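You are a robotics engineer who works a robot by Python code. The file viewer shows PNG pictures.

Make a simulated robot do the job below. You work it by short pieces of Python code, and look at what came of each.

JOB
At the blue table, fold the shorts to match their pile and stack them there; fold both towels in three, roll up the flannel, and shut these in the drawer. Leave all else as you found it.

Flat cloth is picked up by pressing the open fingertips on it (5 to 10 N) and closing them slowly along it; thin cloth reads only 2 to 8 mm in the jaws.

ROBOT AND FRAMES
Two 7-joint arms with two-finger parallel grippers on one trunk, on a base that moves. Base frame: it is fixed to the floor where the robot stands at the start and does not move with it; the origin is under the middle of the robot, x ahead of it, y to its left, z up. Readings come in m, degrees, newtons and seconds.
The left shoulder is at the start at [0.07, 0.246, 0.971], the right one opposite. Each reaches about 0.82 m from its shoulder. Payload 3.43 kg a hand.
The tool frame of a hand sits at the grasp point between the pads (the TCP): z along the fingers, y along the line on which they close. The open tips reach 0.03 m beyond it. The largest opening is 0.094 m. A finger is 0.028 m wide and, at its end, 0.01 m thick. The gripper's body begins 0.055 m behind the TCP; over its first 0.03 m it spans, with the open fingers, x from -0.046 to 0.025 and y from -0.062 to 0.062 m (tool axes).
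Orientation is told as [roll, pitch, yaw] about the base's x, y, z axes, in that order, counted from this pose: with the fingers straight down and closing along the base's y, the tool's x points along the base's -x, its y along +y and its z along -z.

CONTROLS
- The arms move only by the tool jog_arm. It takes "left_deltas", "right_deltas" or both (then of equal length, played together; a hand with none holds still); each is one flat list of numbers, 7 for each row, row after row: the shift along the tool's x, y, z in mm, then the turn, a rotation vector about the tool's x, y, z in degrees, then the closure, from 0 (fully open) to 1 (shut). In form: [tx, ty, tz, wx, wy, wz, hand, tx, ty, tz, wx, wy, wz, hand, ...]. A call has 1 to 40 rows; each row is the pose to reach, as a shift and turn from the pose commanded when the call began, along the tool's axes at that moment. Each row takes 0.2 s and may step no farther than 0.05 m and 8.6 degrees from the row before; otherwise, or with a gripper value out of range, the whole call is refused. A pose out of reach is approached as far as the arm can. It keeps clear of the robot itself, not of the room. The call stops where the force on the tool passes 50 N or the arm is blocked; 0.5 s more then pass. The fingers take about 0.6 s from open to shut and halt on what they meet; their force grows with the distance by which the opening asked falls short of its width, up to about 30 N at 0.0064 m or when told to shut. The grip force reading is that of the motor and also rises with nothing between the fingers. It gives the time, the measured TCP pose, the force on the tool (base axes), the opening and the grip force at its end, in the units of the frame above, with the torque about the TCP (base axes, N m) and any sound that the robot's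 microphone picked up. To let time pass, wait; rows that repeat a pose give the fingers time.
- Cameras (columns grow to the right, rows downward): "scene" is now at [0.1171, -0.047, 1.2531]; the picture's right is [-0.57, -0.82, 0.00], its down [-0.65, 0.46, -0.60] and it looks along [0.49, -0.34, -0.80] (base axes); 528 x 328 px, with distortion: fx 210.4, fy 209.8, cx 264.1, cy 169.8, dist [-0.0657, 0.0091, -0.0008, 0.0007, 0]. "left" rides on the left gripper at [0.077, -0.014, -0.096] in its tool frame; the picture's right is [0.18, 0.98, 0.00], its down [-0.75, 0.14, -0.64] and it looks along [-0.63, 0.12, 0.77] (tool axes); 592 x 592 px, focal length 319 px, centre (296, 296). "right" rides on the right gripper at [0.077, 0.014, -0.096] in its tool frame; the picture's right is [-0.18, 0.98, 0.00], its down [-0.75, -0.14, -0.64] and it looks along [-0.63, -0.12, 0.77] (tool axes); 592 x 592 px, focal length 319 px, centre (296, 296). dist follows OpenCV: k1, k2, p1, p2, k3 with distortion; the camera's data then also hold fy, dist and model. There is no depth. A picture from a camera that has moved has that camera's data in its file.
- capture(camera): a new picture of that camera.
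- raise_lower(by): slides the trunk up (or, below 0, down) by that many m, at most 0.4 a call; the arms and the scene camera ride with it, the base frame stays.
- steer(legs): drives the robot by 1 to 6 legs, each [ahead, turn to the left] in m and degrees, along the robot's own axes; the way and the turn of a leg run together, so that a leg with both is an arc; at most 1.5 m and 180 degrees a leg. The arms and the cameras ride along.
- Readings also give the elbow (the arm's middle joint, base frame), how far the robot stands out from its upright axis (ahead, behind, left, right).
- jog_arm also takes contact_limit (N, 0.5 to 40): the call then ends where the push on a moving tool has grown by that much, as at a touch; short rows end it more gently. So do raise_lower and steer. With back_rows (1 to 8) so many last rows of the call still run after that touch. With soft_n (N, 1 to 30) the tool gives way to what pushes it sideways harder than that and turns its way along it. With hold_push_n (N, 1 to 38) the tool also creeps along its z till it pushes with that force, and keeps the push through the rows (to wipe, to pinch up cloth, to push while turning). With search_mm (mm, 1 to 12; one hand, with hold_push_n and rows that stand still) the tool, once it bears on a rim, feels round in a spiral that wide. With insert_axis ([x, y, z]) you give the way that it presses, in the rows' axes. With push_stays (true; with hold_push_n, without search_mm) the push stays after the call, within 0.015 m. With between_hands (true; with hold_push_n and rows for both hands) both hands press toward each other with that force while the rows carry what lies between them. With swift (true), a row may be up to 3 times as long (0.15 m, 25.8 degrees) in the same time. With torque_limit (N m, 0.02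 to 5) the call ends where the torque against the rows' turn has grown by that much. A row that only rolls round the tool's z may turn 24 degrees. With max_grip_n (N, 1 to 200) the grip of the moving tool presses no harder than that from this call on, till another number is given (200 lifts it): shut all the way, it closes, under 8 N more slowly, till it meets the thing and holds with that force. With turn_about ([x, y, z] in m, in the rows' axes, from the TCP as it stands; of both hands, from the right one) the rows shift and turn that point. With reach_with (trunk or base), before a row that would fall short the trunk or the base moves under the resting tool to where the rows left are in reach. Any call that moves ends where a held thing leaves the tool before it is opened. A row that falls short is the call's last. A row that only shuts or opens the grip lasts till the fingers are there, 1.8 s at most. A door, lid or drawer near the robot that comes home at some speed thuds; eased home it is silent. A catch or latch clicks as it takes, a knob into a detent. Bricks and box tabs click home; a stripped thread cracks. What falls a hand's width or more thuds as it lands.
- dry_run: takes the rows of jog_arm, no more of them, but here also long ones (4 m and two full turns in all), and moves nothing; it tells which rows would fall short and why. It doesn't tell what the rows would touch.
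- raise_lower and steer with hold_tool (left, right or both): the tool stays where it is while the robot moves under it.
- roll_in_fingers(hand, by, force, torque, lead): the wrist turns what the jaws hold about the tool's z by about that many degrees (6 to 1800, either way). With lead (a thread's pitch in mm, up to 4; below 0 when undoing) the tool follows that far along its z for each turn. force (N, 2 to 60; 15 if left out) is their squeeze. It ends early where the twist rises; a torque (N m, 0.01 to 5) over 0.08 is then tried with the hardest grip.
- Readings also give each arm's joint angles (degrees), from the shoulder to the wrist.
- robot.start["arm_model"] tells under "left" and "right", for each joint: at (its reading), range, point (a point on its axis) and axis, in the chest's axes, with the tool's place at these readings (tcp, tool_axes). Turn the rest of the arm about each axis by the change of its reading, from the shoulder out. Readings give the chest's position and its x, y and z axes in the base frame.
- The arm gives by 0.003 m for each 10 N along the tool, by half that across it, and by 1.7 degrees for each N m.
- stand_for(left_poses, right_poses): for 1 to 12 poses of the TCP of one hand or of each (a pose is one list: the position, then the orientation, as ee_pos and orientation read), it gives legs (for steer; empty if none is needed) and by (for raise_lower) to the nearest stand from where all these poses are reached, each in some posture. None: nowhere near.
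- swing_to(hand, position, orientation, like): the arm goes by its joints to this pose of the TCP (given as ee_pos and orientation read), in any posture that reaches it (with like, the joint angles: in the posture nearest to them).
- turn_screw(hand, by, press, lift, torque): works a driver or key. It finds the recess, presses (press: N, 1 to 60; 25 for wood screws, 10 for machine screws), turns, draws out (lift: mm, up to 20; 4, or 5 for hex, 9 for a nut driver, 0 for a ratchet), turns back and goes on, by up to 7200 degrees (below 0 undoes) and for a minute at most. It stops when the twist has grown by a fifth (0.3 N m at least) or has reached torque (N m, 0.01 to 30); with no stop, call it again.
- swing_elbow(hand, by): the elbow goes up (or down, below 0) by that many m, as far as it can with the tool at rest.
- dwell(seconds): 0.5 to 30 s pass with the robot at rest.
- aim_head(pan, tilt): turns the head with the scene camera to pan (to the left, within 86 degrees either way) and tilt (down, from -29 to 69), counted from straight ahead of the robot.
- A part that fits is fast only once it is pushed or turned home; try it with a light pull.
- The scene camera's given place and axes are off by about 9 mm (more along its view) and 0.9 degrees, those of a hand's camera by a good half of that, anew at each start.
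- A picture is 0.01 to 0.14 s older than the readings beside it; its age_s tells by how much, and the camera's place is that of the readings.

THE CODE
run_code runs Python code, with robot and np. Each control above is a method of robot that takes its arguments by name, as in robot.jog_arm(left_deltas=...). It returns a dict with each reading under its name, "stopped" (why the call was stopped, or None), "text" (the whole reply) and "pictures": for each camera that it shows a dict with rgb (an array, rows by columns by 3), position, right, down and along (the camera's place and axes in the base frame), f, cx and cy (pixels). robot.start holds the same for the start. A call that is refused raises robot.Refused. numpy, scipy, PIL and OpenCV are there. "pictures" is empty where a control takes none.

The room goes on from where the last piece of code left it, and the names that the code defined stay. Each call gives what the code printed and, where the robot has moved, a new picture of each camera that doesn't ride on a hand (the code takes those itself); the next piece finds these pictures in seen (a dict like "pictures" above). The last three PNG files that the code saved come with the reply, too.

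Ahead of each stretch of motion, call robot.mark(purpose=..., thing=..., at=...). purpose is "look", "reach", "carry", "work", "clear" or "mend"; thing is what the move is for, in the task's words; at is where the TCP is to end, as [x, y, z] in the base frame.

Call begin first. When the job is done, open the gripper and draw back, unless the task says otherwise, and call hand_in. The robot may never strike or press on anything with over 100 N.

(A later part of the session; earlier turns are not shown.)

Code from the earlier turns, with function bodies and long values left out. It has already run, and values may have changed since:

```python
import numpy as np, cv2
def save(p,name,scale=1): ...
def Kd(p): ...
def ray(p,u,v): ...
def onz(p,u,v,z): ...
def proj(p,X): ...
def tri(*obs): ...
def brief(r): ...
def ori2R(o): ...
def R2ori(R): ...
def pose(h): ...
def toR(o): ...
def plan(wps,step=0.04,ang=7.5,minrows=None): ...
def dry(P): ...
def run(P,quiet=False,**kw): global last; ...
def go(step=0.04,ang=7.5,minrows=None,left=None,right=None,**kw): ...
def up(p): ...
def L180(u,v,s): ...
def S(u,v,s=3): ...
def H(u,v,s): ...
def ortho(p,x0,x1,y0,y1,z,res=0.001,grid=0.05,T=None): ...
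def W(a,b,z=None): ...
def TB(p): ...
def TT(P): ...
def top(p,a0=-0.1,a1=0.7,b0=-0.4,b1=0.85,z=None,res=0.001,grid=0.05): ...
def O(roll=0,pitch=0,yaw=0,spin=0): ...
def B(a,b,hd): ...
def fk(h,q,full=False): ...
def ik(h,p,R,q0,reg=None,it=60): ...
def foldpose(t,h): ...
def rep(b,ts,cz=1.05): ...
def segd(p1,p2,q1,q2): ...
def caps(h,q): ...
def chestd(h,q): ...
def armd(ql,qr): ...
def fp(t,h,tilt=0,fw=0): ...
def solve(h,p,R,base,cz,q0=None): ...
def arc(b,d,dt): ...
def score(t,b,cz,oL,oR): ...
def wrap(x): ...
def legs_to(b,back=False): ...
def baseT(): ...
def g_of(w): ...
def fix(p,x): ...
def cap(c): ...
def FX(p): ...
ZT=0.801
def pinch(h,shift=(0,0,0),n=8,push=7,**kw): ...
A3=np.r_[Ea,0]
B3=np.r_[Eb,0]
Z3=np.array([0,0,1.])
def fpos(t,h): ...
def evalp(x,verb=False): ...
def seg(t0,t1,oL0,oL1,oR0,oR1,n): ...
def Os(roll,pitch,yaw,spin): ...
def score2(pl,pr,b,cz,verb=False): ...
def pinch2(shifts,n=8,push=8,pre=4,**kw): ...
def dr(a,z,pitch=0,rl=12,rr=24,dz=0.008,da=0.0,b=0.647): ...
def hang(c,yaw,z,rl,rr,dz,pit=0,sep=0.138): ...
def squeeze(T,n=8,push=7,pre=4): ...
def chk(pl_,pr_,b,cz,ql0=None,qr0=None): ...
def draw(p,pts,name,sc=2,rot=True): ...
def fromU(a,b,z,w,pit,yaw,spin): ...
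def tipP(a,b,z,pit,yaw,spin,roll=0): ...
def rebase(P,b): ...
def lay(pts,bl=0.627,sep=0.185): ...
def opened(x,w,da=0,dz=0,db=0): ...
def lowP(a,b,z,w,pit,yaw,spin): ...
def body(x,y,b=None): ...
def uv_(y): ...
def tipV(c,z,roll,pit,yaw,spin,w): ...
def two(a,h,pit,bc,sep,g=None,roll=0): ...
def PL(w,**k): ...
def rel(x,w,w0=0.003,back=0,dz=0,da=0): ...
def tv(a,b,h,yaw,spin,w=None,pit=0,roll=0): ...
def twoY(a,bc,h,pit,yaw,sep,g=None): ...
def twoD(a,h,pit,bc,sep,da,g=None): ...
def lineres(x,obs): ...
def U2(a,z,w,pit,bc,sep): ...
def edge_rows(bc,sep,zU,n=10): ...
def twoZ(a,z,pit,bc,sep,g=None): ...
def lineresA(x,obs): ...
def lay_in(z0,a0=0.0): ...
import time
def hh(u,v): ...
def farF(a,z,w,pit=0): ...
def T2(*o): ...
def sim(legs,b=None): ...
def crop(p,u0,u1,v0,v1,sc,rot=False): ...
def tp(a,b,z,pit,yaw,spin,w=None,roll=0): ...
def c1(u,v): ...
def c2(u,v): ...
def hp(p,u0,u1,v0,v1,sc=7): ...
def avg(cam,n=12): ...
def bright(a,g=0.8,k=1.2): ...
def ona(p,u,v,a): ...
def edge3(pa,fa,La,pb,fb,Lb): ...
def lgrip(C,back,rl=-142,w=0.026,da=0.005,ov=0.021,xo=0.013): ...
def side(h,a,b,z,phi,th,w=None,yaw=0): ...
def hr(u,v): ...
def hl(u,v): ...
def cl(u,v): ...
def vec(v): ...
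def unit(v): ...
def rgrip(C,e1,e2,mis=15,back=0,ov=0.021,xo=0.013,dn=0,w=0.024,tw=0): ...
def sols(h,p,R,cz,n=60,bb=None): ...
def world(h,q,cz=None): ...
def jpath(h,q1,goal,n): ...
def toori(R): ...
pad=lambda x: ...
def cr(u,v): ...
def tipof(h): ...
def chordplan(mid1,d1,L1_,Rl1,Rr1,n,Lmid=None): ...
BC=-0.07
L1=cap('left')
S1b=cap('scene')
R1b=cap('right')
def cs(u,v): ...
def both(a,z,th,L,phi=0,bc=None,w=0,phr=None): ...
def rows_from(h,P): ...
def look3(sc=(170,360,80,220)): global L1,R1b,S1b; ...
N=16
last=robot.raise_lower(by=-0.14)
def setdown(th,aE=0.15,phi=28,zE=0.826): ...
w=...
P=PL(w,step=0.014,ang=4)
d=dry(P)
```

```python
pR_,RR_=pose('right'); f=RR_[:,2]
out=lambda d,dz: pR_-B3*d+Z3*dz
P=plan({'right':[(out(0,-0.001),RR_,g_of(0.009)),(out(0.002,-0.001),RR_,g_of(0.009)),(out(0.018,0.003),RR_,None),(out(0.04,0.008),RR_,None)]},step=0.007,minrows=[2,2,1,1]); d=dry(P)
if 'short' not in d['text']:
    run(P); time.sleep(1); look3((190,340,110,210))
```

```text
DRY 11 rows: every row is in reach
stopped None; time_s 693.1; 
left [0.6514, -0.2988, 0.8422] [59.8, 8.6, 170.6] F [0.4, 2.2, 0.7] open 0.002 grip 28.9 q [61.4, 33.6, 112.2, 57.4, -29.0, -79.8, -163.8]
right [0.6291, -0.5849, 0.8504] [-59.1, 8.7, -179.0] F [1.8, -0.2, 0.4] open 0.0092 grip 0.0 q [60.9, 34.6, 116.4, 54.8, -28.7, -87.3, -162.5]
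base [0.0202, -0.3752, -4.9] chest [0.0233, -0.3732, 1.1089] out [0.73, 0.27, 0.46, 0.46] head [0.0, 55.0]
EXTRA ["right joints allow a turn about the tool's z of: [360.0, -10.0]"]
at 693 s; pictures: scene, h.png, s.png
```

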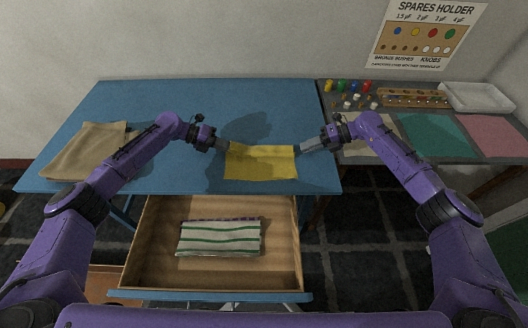

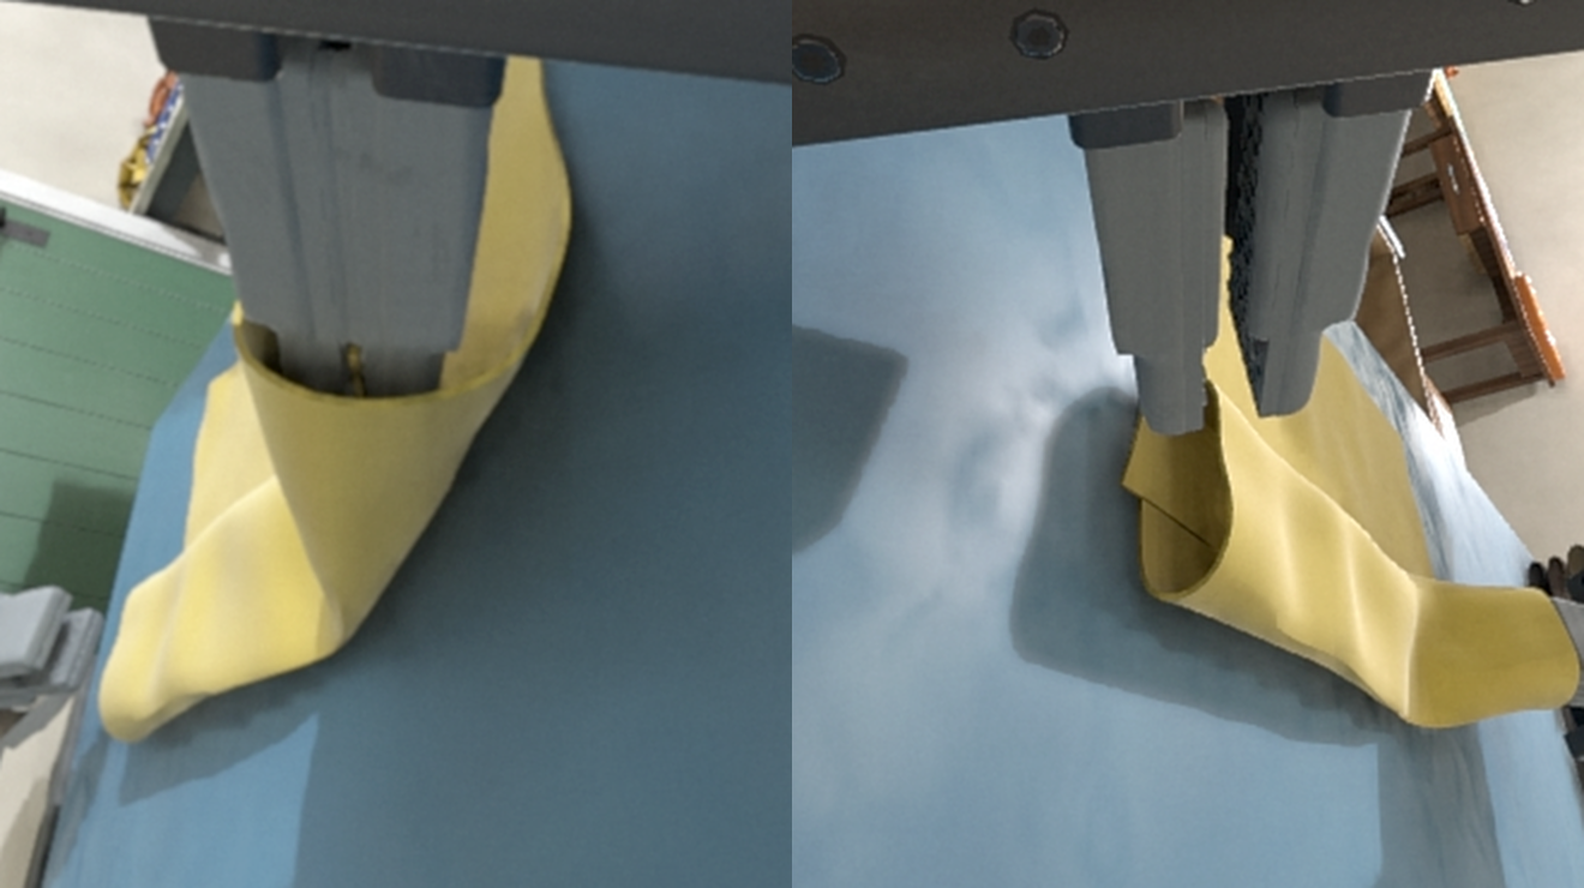

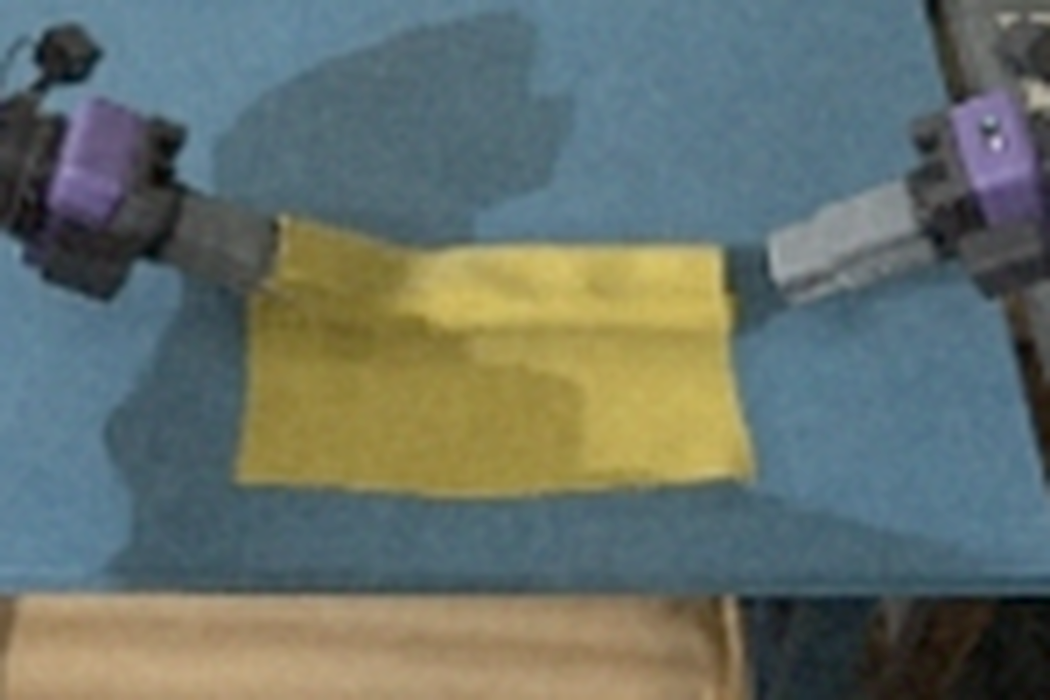

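```python
def onb(p,u,v,b):
    o,w=ray(p,u,v); t0=TB(o); t1=TB(o+w); k=(b-t0[1])/(t1[1]-t0[1]); return t0+(t1-t0)*k
def side_view(p,b,a0,a1,z0,z1,res=0.0002):
    A_,Z_=np.meshgrid(np.arange(a0,a1,res),np.arange(z1,z0,-res)); Pw=np.array(W(0,b,0))[None]+A_.reshape(-1,1)*A3+Z_.reshape(-1,1)*Z3
    uv=proj(p,Pw).reshape(*A_.shape,2).astype(np.float32); im=cv2.remap(np.clip(p['rgb'],0,255).astype(np.uint8),uv[...,0],uv[...,1],cv2.INTER_CUBIC); im=bright(im,0.8,1.05).copy()
    for a in np.arange(np.ceil(a0*100)/100,a1,0.01):
        j=int((a-a0)/res); cv2.line(im,(j,im.shape[0]-8),(j,im.shape[0]),(255,255,255),1); cv2.putText(im,'%d'%round(a*100),(j-8,im.shape[0]-12),0,0.45,(255,255,255),1)
    for h in np.arange(0,z1-ZT,0.01):
        i=int((z1-ZT-h)/res); cv2.line(im,(0,i),(im.shape[1],i),(255,0,0) if h==0 else (200,200,200),1) if h==0 else cv2.line(im,(0,i),(14,i),(255,255,255),1)
    return im
T=top(S1b,-0.02,0.24,-0.26,0.12,z=ZT+0.002,res=0.0004,grid=0.02); save(T,'t.png')
print([ (b,onb(R1b,*H(130+ (1142-792)/2.4,190+575/2.4,1),b).round(4)) for b in (-0.185,-0.19,-0.195)])
save(side_view(R1b,-0.19,0.04,0.22,ZT-0.02,ZT+0.05),'a.png')
```

```text
[(-0.185, array([ 0.187, -0.185,  0.805])), (-0.19, array([ 0.189, -0.19 ,  0.808])), (-0.195, array([ 0.191, -0.195,  0.811]))]
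at 693 s; pictures: t.png, a.png
```

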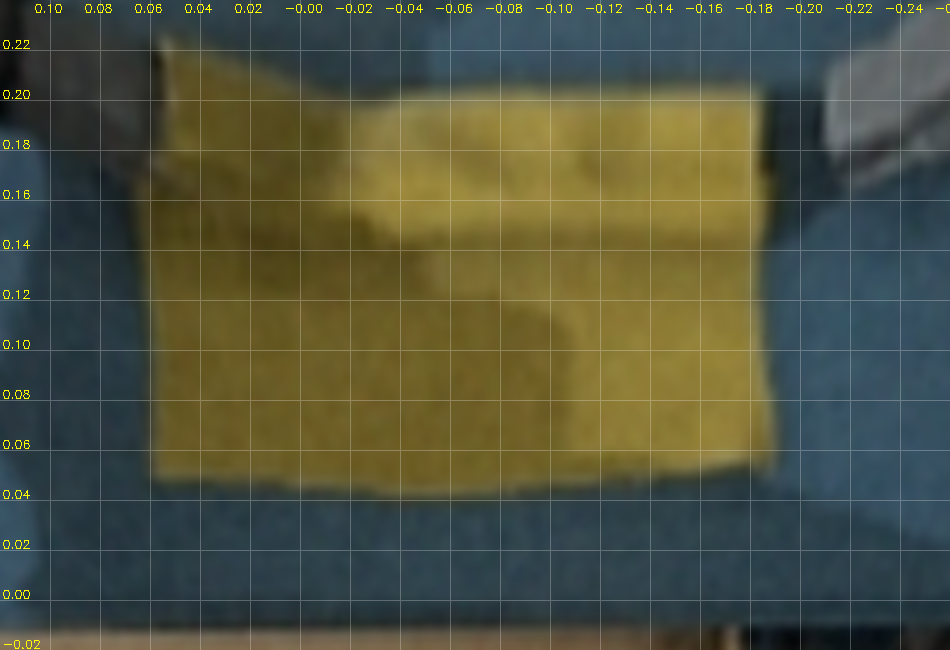

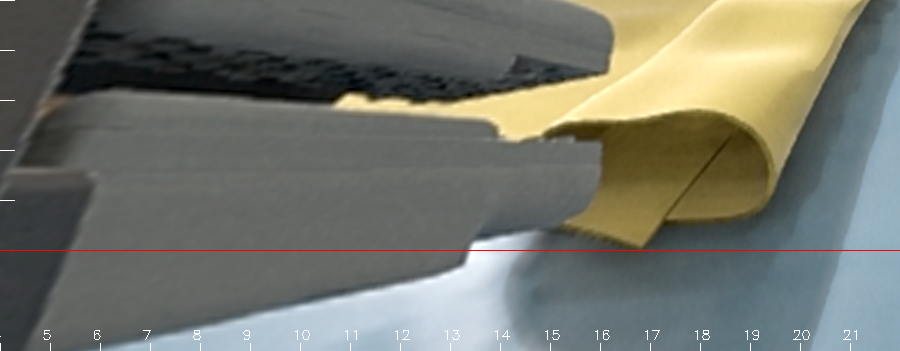

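```python
BCc=-0.062
pL_,RL_=pose('left'); outL=lambda d,dz: pL_+B3*d+Z3*dz
def up2(a,h,w,sp=0.14,phi=80,th=-180,bc=None,da=0):
    bc=BCc if bc is None else bc
    return side('left',a+da,bc+sp/2,ZT+h,phi,th,w),side('right',a-da,bc-sp/2,ZT+h,phi,th,w)
pr_=pose('right'); R_hold=(pr_[0],pr_[1],None)
w=[((outL(0,-0.001),RL_,g_of(0.009)),R_hold),((outL(0.002,-0.001),RL_,None),R_hold),((outL(0.018,0.003),RL_,None),R_hold),((outL(0.04,0.008),RL_,None),R_hold),
   up2(0.16,0.06,0.03,0.24,48,-250),up2(0.163,0.055,0.066,0.16,76,-185),up2(0.163,0.042,0.068,0.14,80)]
P=PL(w,step=[0.007,0.007,0.007,0.008,0.02,0.02,0.012],ang=8,minrows=[2,2,1,1,1,1,1]); d=dry(P)
if 'short' not in d['text']:
    robot.mark(purpose='work',thing='flannel (roll it up)',at=[float(x) for x in W(0.163,BCc,0.87)])
    run(P); time.sleep(0.5); look3((190,340,100,210))
    save(np.vstack([side_view(L1,0.058,0.03,0.23,ZT-0.015,ZT+0.045),side_view(R1b,-0.184,0.03,0.23,ZT-0.015,ZT+0.045)]),'a.png')
```

```text
DRY 26 rows: every row is in reach
stopped None; time_s 703.9; 
left [0.6539, -0.3395, 0.8723] [0.3, -9.7, -94.1] F [0.2, 0.3, 0.0] open 0.0663 grip 0.1 q [94.8, 17.8, 71.8, 60.0, -45.3, -84.8, -26.6]
right [0.643, -0.4899, 0.8732] [0.0, -10.2, 85.1] F [0.7, 0.1, -0.4] open 0.069 grip 0.0 q [93.7, 14.0, 73.2, 56.1, -44.8, -86.0, -26.6]
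base [0.0202, -0.3752, -4.9] chest [0.0233, -0.3731, 1.1085] out [0.69, 0.27, 0.39, 0.37] head [0.0, 55.0]
EXTRA ["left joints allow a turn about the tool's z of: [150.0, -240.0]", "right joints allow a turn about the tool's z of: [230.0, -150.0]"]
at 704 s; pictures: scene, h.png, s.png, a.png
```

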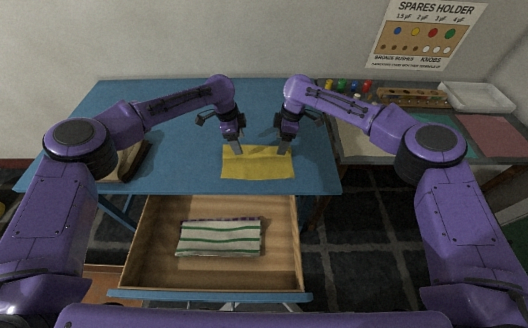

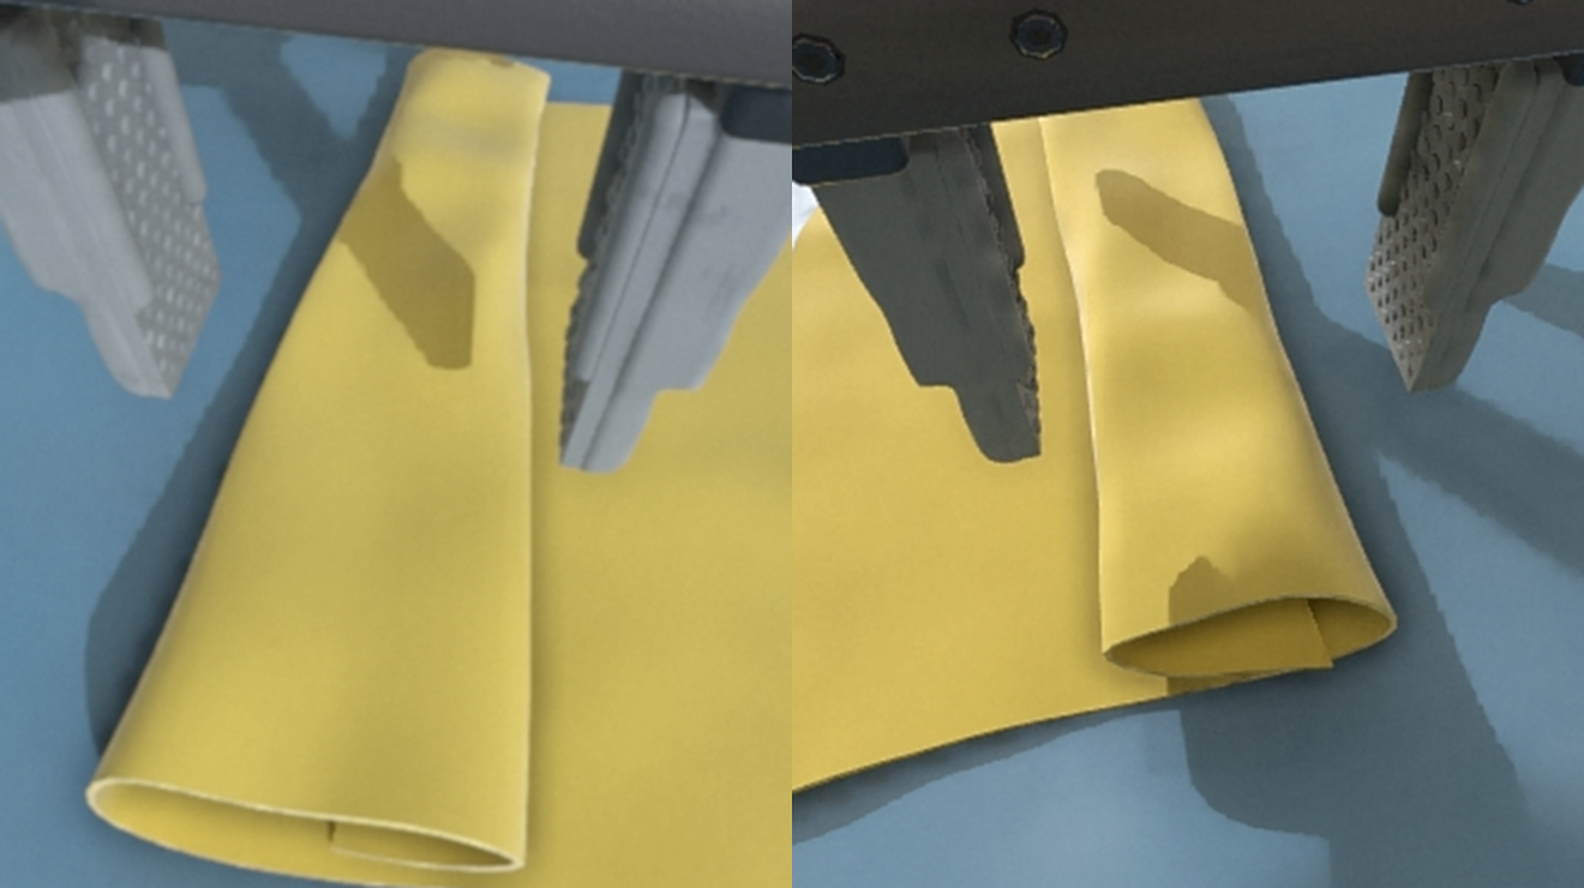

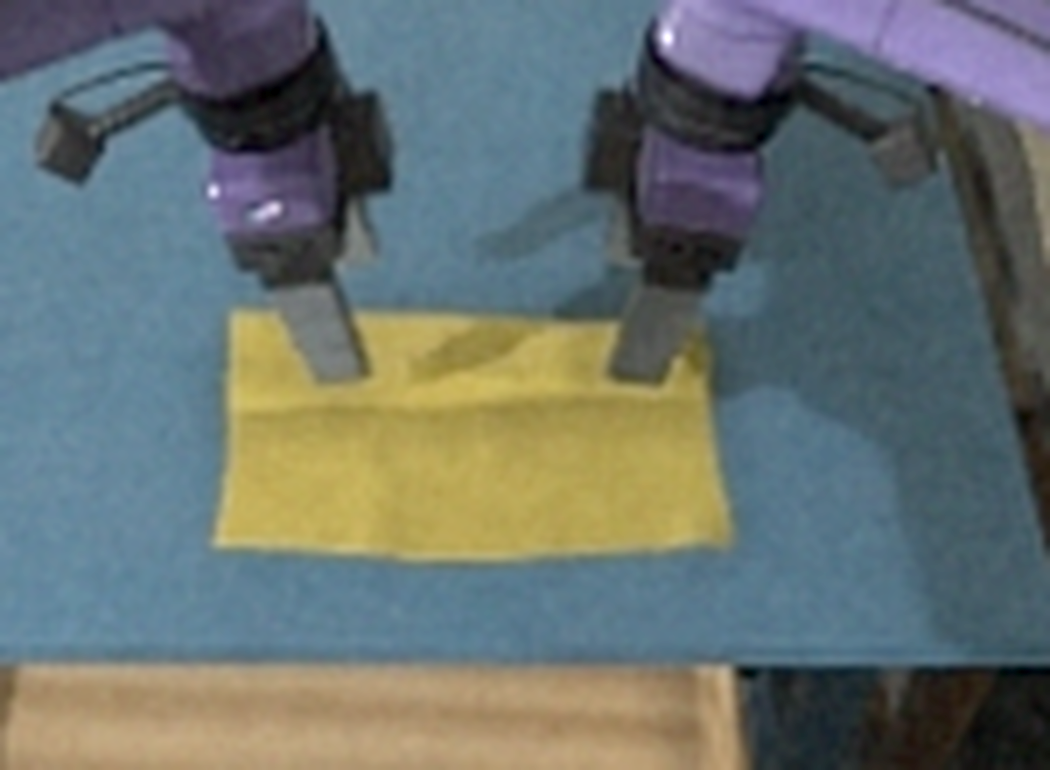

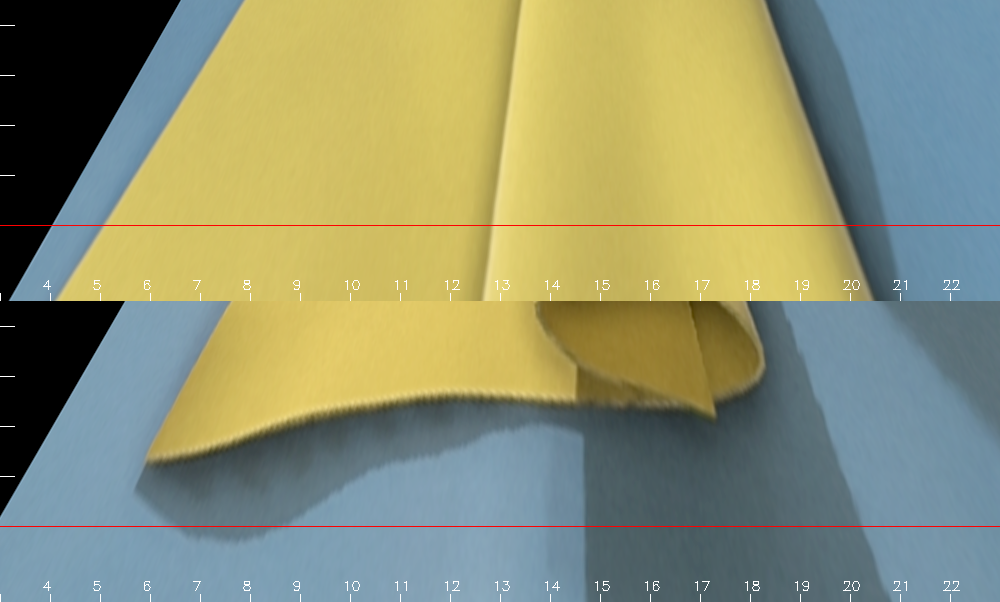

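```python
def tops(h=0.01,a0=0.02,a1=0.23):
    A=np.hstack([top(L1,a0,a1,BCc-0.005,BCc+0.15,z=ZT+h,res=0.00025,grid=0.01),top(R1b,a0,a1,BCc-0.15,BCc+0.005,z=ZT+h,res=0.00025,grid=0.01)]); save(A,'t.png')
def top2(p,a0,a1,b0,b1,z,res):
    im=top(p,a0,a1,b0,b1,z=z,res=res,grid=0); ov=im.copy()
    for a in np.arange(np.ceil(a0*100),a1*100): i=int((a1-a/100)/res); cv2.line(ov,(0,i),(im.shape[1],i),(0,0,0),1)
    im=cv2.addWeighted(ov,0.2,im,0.8,0)
    for a in np.arange(np.ceil(a0*100),a1*100): cv2.putText(im,'%d'%a,(2,int((a1-a/100)/res)-2),0,0.45,(255,0,0),1)
    for b in np.arange(np.ceil(b0*50)*2,b1*100,2): j=int((b1-b/100)/res); cv2.line(im,(j,0),(j,8),(255,0,0),1); cv2.putText(im,'%d'%b,(j-10,22),0,0.45,(255,0,0),1)
    return im
def tops(h=0.01,a0=0.02,a1=0.23):
    save(np.hstack([top2(L1,a0,a1,BCc-0.005,BCc+0.15,ZT+h,0.00025),top2(R1b,a0,a1,BCc-0.15,BCc+0.005,ZT+h,0.00025)]),'t.png')
tops(0.009)
```

```text
at 704 s; pictures: t.png
```

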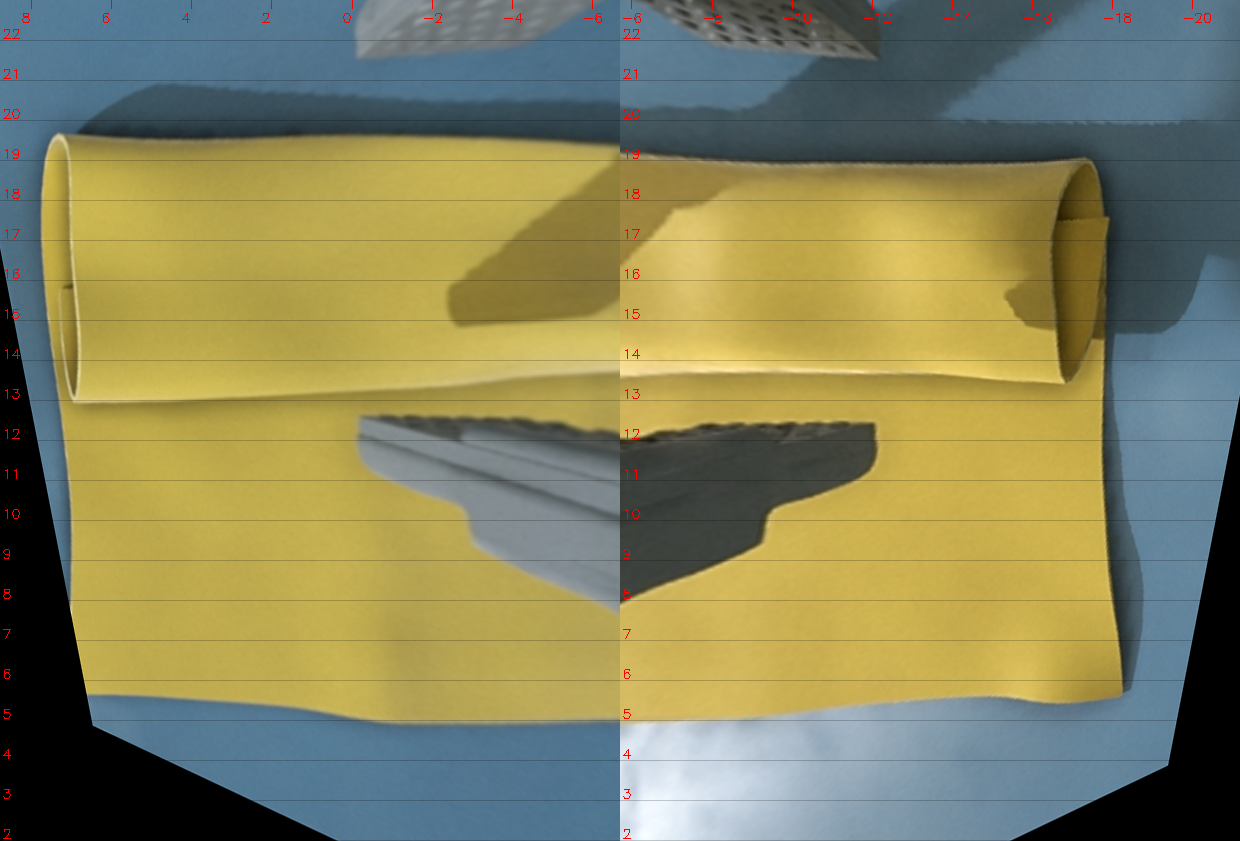

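```python
BCc=-0.052
def straddle(farL,nearL,farR,nearR,h,sp=0.14,pit=0,roll=2):
    "inner faces of the far and near fingertips of each hand"
    return tp((farL+nearL)/2,BCc+sp/2,ZT+h,pit,0,-90,farL-nearL,roll=-roll),tp((farR+nearR)/2,BCc-sp/2,ZT+h,pit,0,90,farR-nearR,roll=roll)
w=[straddle(0.201,0.125,0.196,0.128,0.025),straddle(0.201,0.125,0.196,0.128,0.0052),straddle(0.198,0.145,0.194,0.144,0.0052),straddle(0.196,0.168,0.194,0.166,0.0052)]
P=PL(w,step=[0.012,0.008,0.0025,0.0025],ang=5); d=dry(P)
def look2(h=0.01,a0=0.02,a1=0.23):
    global L1,S1b,R1b
    L1=cap('left'); S1b=cap('scene'); R1b=cap('right')
    save(bright(np.hstack([crop(L1,100,480,230,592,2,True),crop(R1b,112,492,230,592,2,True)]),0.9,1.0),'h.png',1.1); tops(h,a0,a1)
if 'short' not in d['text']:
    run(P); time.sleep(0.5); look2()
```

```text
DRY 14 rows: every row is in reach
stopped None; time_s 707.3; 
left [0.6731, -0.3348, 0.8364] [-0.4, -2.2, -94.8] F [-0.3, -0.2, -0.6] open 0.0269 grip 0.0 q [90.8, 8.7, 69.4, 45.3, -46.2, -89.6, -29.4]
right [0.6594, -0.4763, 0.8363] [0.3, -2.2, 85.6] F [0.6, -0.5, 0.0] open 0.0272 grip 0.3 q [88.9, 1.1, 71.2, 37.9, -46.4, -91.5, -28.3]
base [0.0202, -0.3752, -4.9] chest [0.0232, -0.3731, 1.1052] out [0.7, 0.27, 0.34, 0.31] head [0.0, 55.0]
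EXTRA ["left joints allow a turn about the tool's z of: [150.0, -220.0]", "right joints allow a turn about the tool's z of: [210.0, -150.0]"]
at 707 s; pictures: scene, h.png, t.png
```

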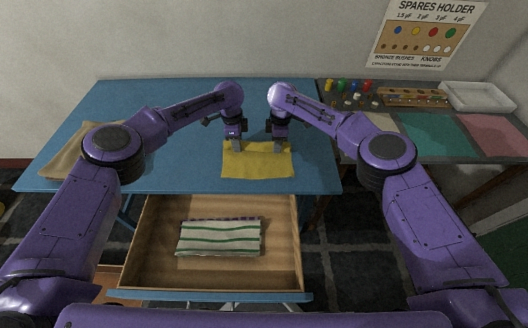

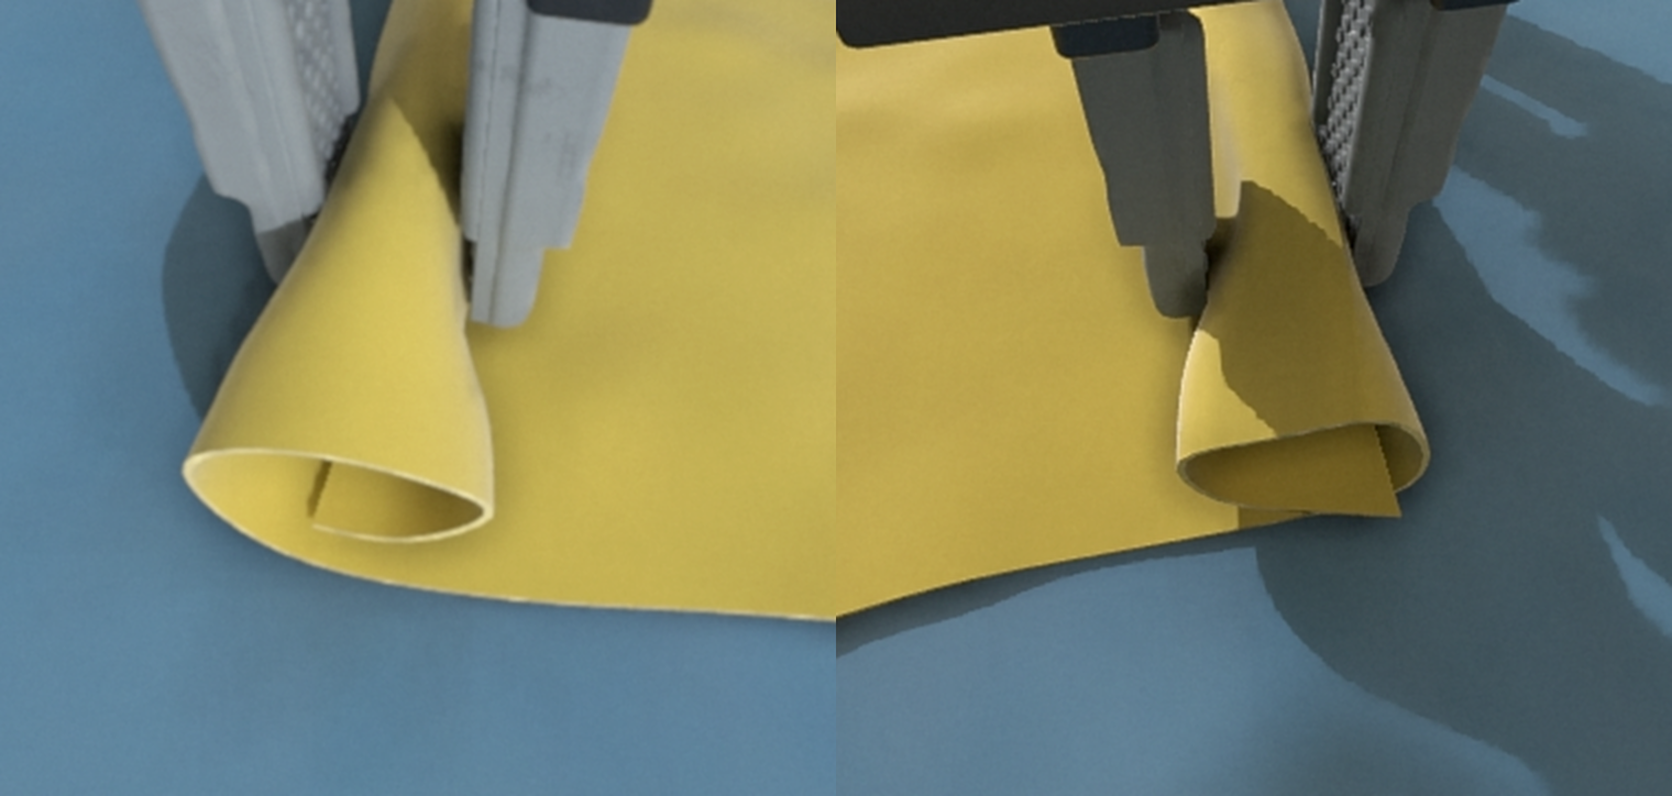

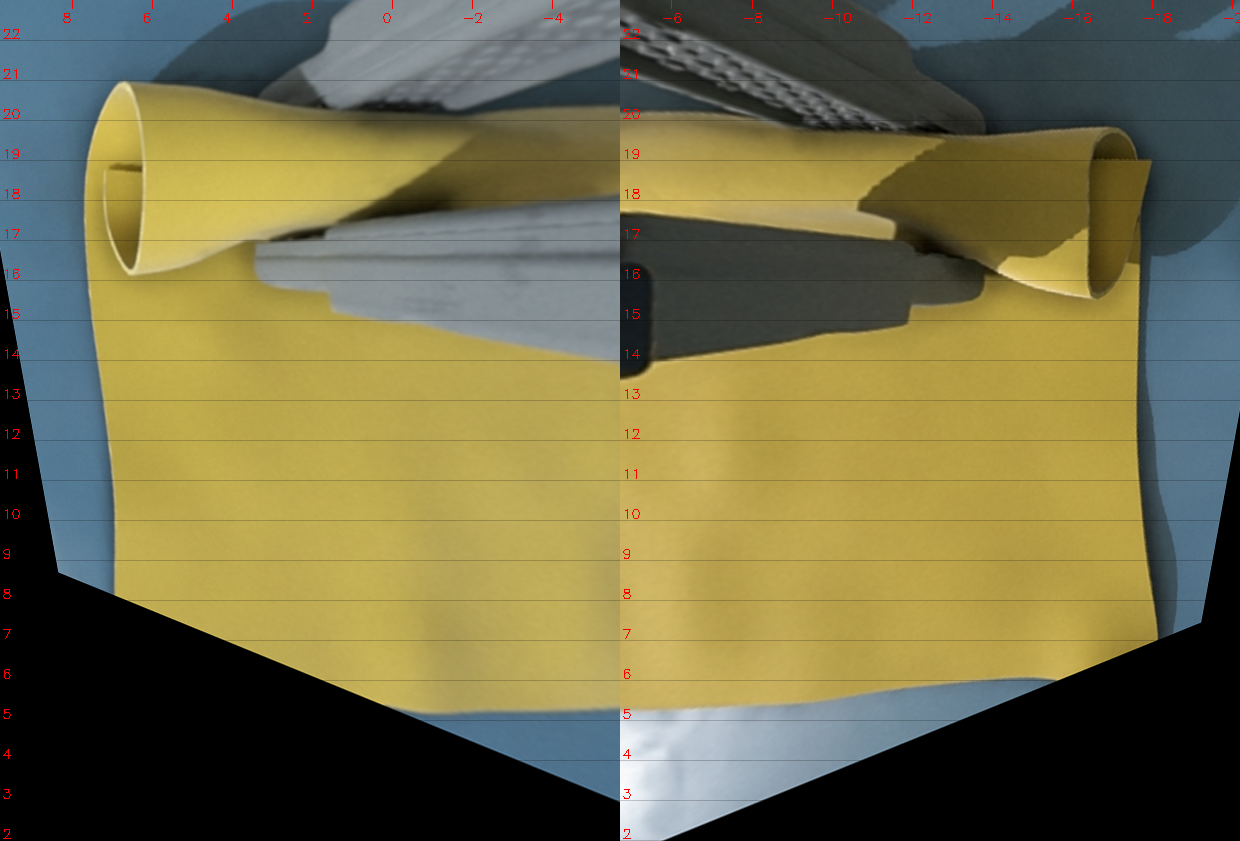

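```python
def byN(a,h,w,p,da=0,sp=0.14,back=0,roll=2):
    "by the inner tip of the near finger; p = lean toward me"
    c,s_=np.cos(np.radians(p)),np.sin(np.radians(p)); ac=a+w/2*c-back*s_; hc=h+w/2*s_+back*c
    return tp(ac+da,BCc+sp/2,ZT+hc,-p,0,-90,w,roll=-roll),tp(ac-da,BCc-sp/2,ZT+hc,-p,0,90,w,roll=roll)
def turn_rows(aN,w,p0,p1,adv,da=0,n=7,h0=0.005):
    return [byN(aN-adv*k/n,h0+0.010*max(0,np.sin(np.radians(p0+(p1-p0)*k/n))),w,p0+(p1-p0)*k/n,da) for k in range(1,n+1)]
w=[byN(0.175,0.0052,0.021,0,0.001),byN(0.181,0.0052,0.014,0,0.001)]+turn_rows(0.181,0.014,0,54,0.012,0.001)
w+=[byN(0.168,0.013,0.032,54,0.001),byN(0.168,0.013,0.034,54,0.001,back=0.045)]
P=PL(w,step=[0.003]*2+[0.02]*7+[0.005,0.012],ang=8); d=dry(P)
if 'short' not in d['text']:
    run(P); time.sleep(0.7); look2()
```

```text
DRY 16 rows: every row is in reach
stopped None; time_s 711.1; 
left [0.6091, -0.3308, 0.8717] [54.0, -0.9, -95.6] F [0.3, 5.3, -0.5] open 0.0343 grip 0.1 q [104.1, 29.2, 53.9, 110.4, -131.0, -72.0, 40.5]
right [0.5963, -0.4715, 0.8709] [-54.3, -1.3, 87.3] F [0.3, -1.2, 1.1] open 0.0354 grip 0.1 q [105.9, 20.4, 52.2, 106.7, -128.2, -71.3, 44.5]
base [0.0202, -0.3752, -4.9] chest [0.0235, -0.373, 1.1088] out [0.62, 0.27, 0.44, 0.4] head [0.0, 55.0]
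EXTRA ["left joints allow a turn about the tool's z of: [180.0, -200.0]", "right joints allow a turn about the tool's z of: [190.0, -150.0]"]
at 711 s; pictures: scene, h.png, t.png
```

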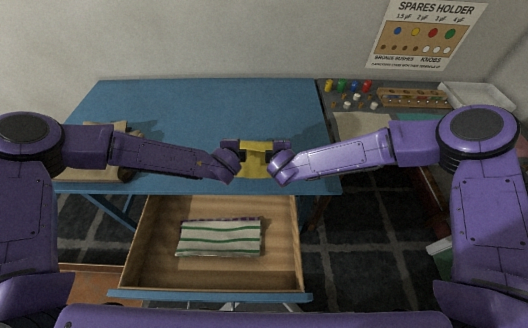

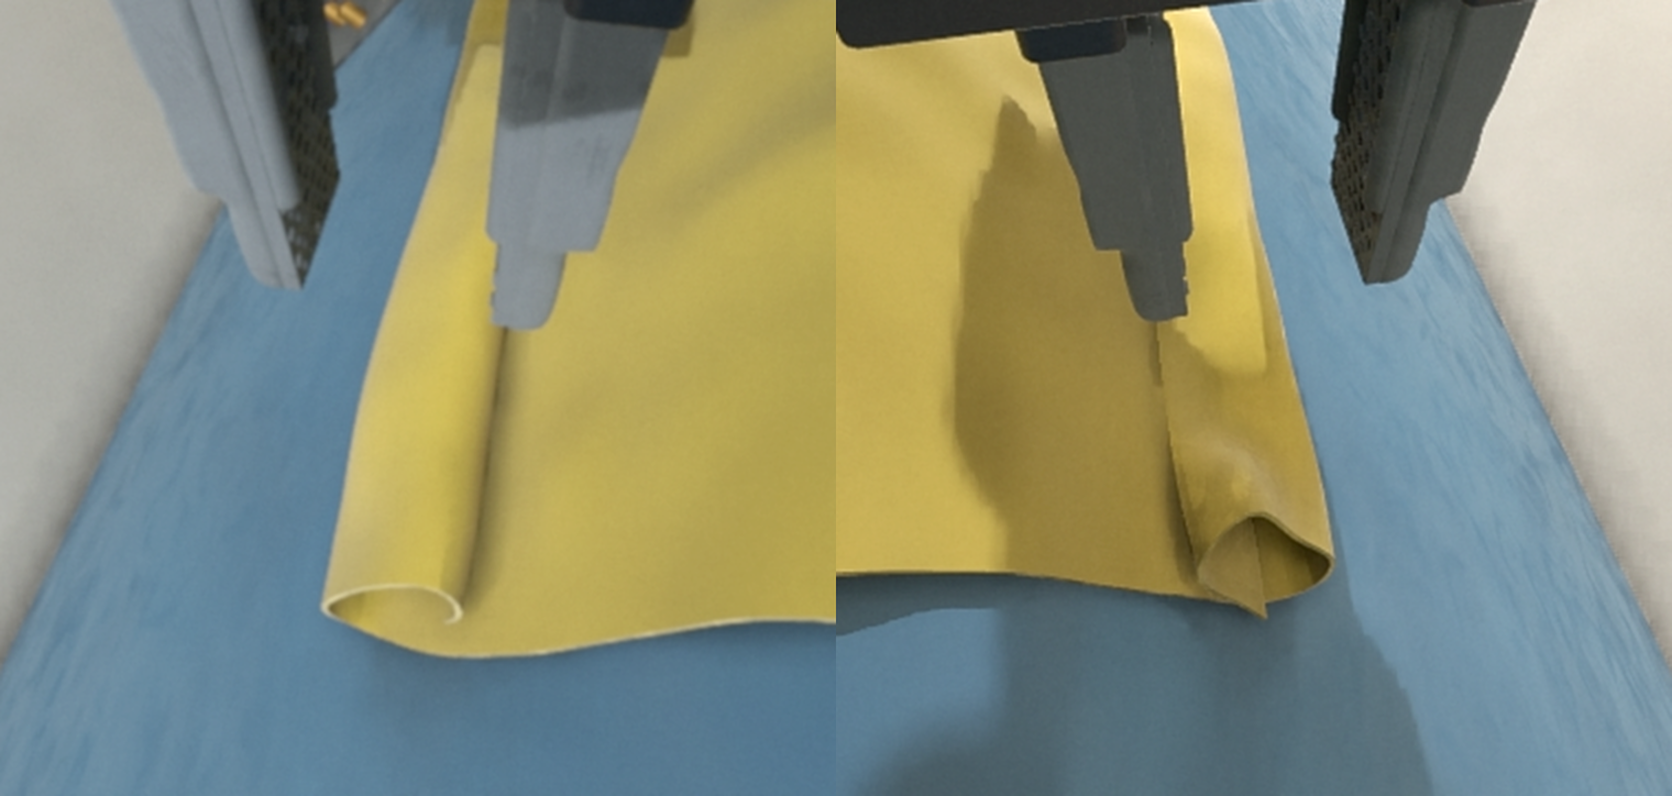

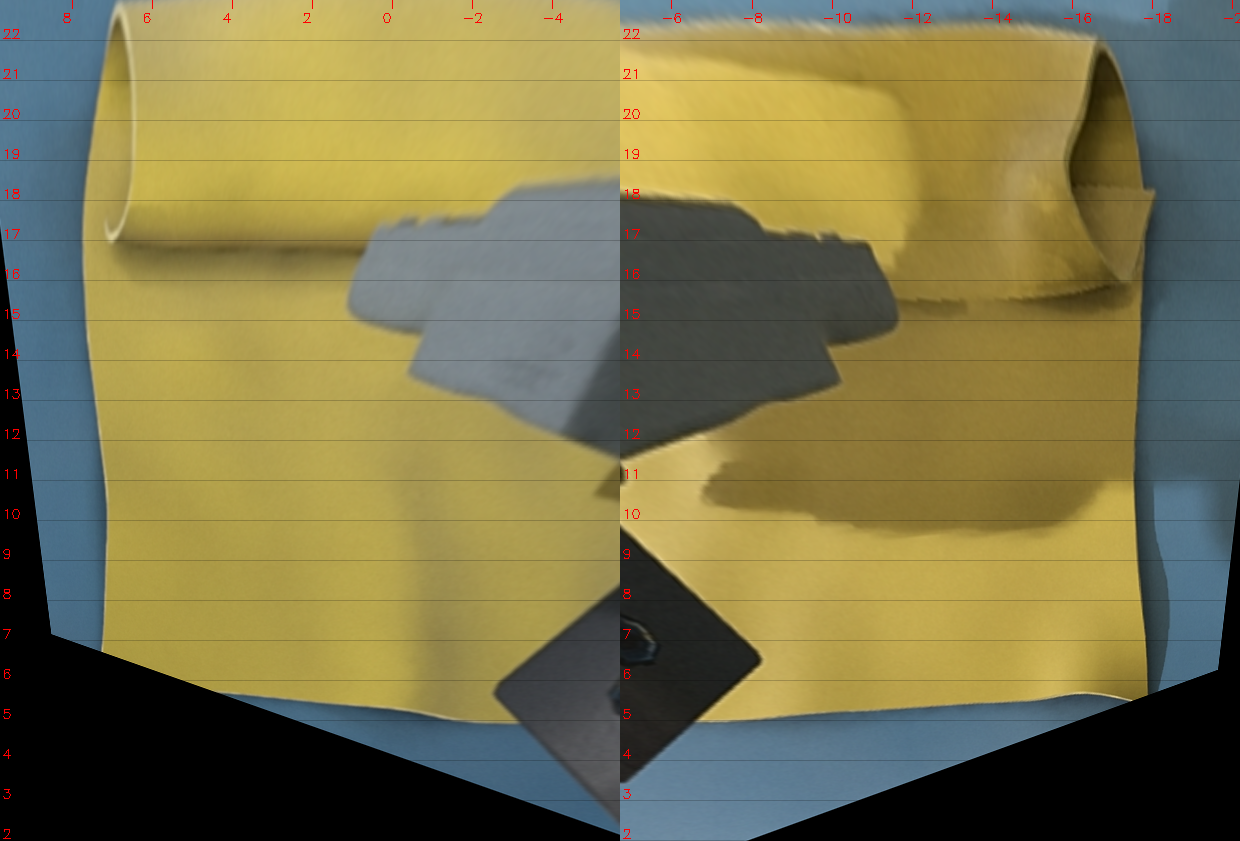

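```python
L1=cap('left'); S1b=cap('scene'); R1b=cap('right')
save(bright(np.hstack([L1['rgb'],R1b['rgb']]).astype(np.uint8),0.9,1.0),'h.png',1.4)
save(bright(crop(S1b,130,400,60,260,5)),'s.png')
tops(0.008,0.02,0.25)
print(last['text'])
```

```text
time_s: 711.1
left_ee_pos: [0.6091, -0.3308, 0.8717]
left_orientation: [54.0, -0.9, -95.6]
left_contact_force: [0.3, 5.3, -0.5]
left_ft_torque: [-0.43, 0.03, -0.6]
left_opening: 0.0343
left_grasp_force: 0.1
left_joint angles: [104.1, 29.2, 53.9, 110.4, -131.0, -72.0, 40.5]
left_elbow: [0.384, -0.036, 1.156]
right_ee_pos: [0.5963, -0.4715, 0.8709]
right_orientation: [-54.3, -1.3, 87.3]
right_contact_force: [0.3, -1.2, 1.1]
right_ft_torque: [0.05, 0.17, 0.14]
right_opening: 0.0354
right_grasp_force: 0.1
right_joint angles: [105.9, 20.4, 52.2, 106.7, -128.2, -71.3, 44.5]
right_elbow: [0.338, -0.726, 1.168]
left joints allow a turn about the tool's z of: [180.0, -200.0]
right joints allow a turn about the tool's z of: [190.0, -150.0]
trunk travel left (down, up): [-0.689, 0.151]
robot x, y, heading: [0.0202, -0.3752, -4.9]
stands out: [0.62, 0.27, 0.44, 0.4]
chest position: [0.0235, -0.373, 1.1088]
chest axes: [[0.9964, -0.0848, -0.0004], [0.0848, 0.9964, -0.0001], [0.0004, 0.0001, 1.0]]
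head pan, tilt: [0.0, 55.0]
at 711 s; pictures: h.png, s.png, t.png
```

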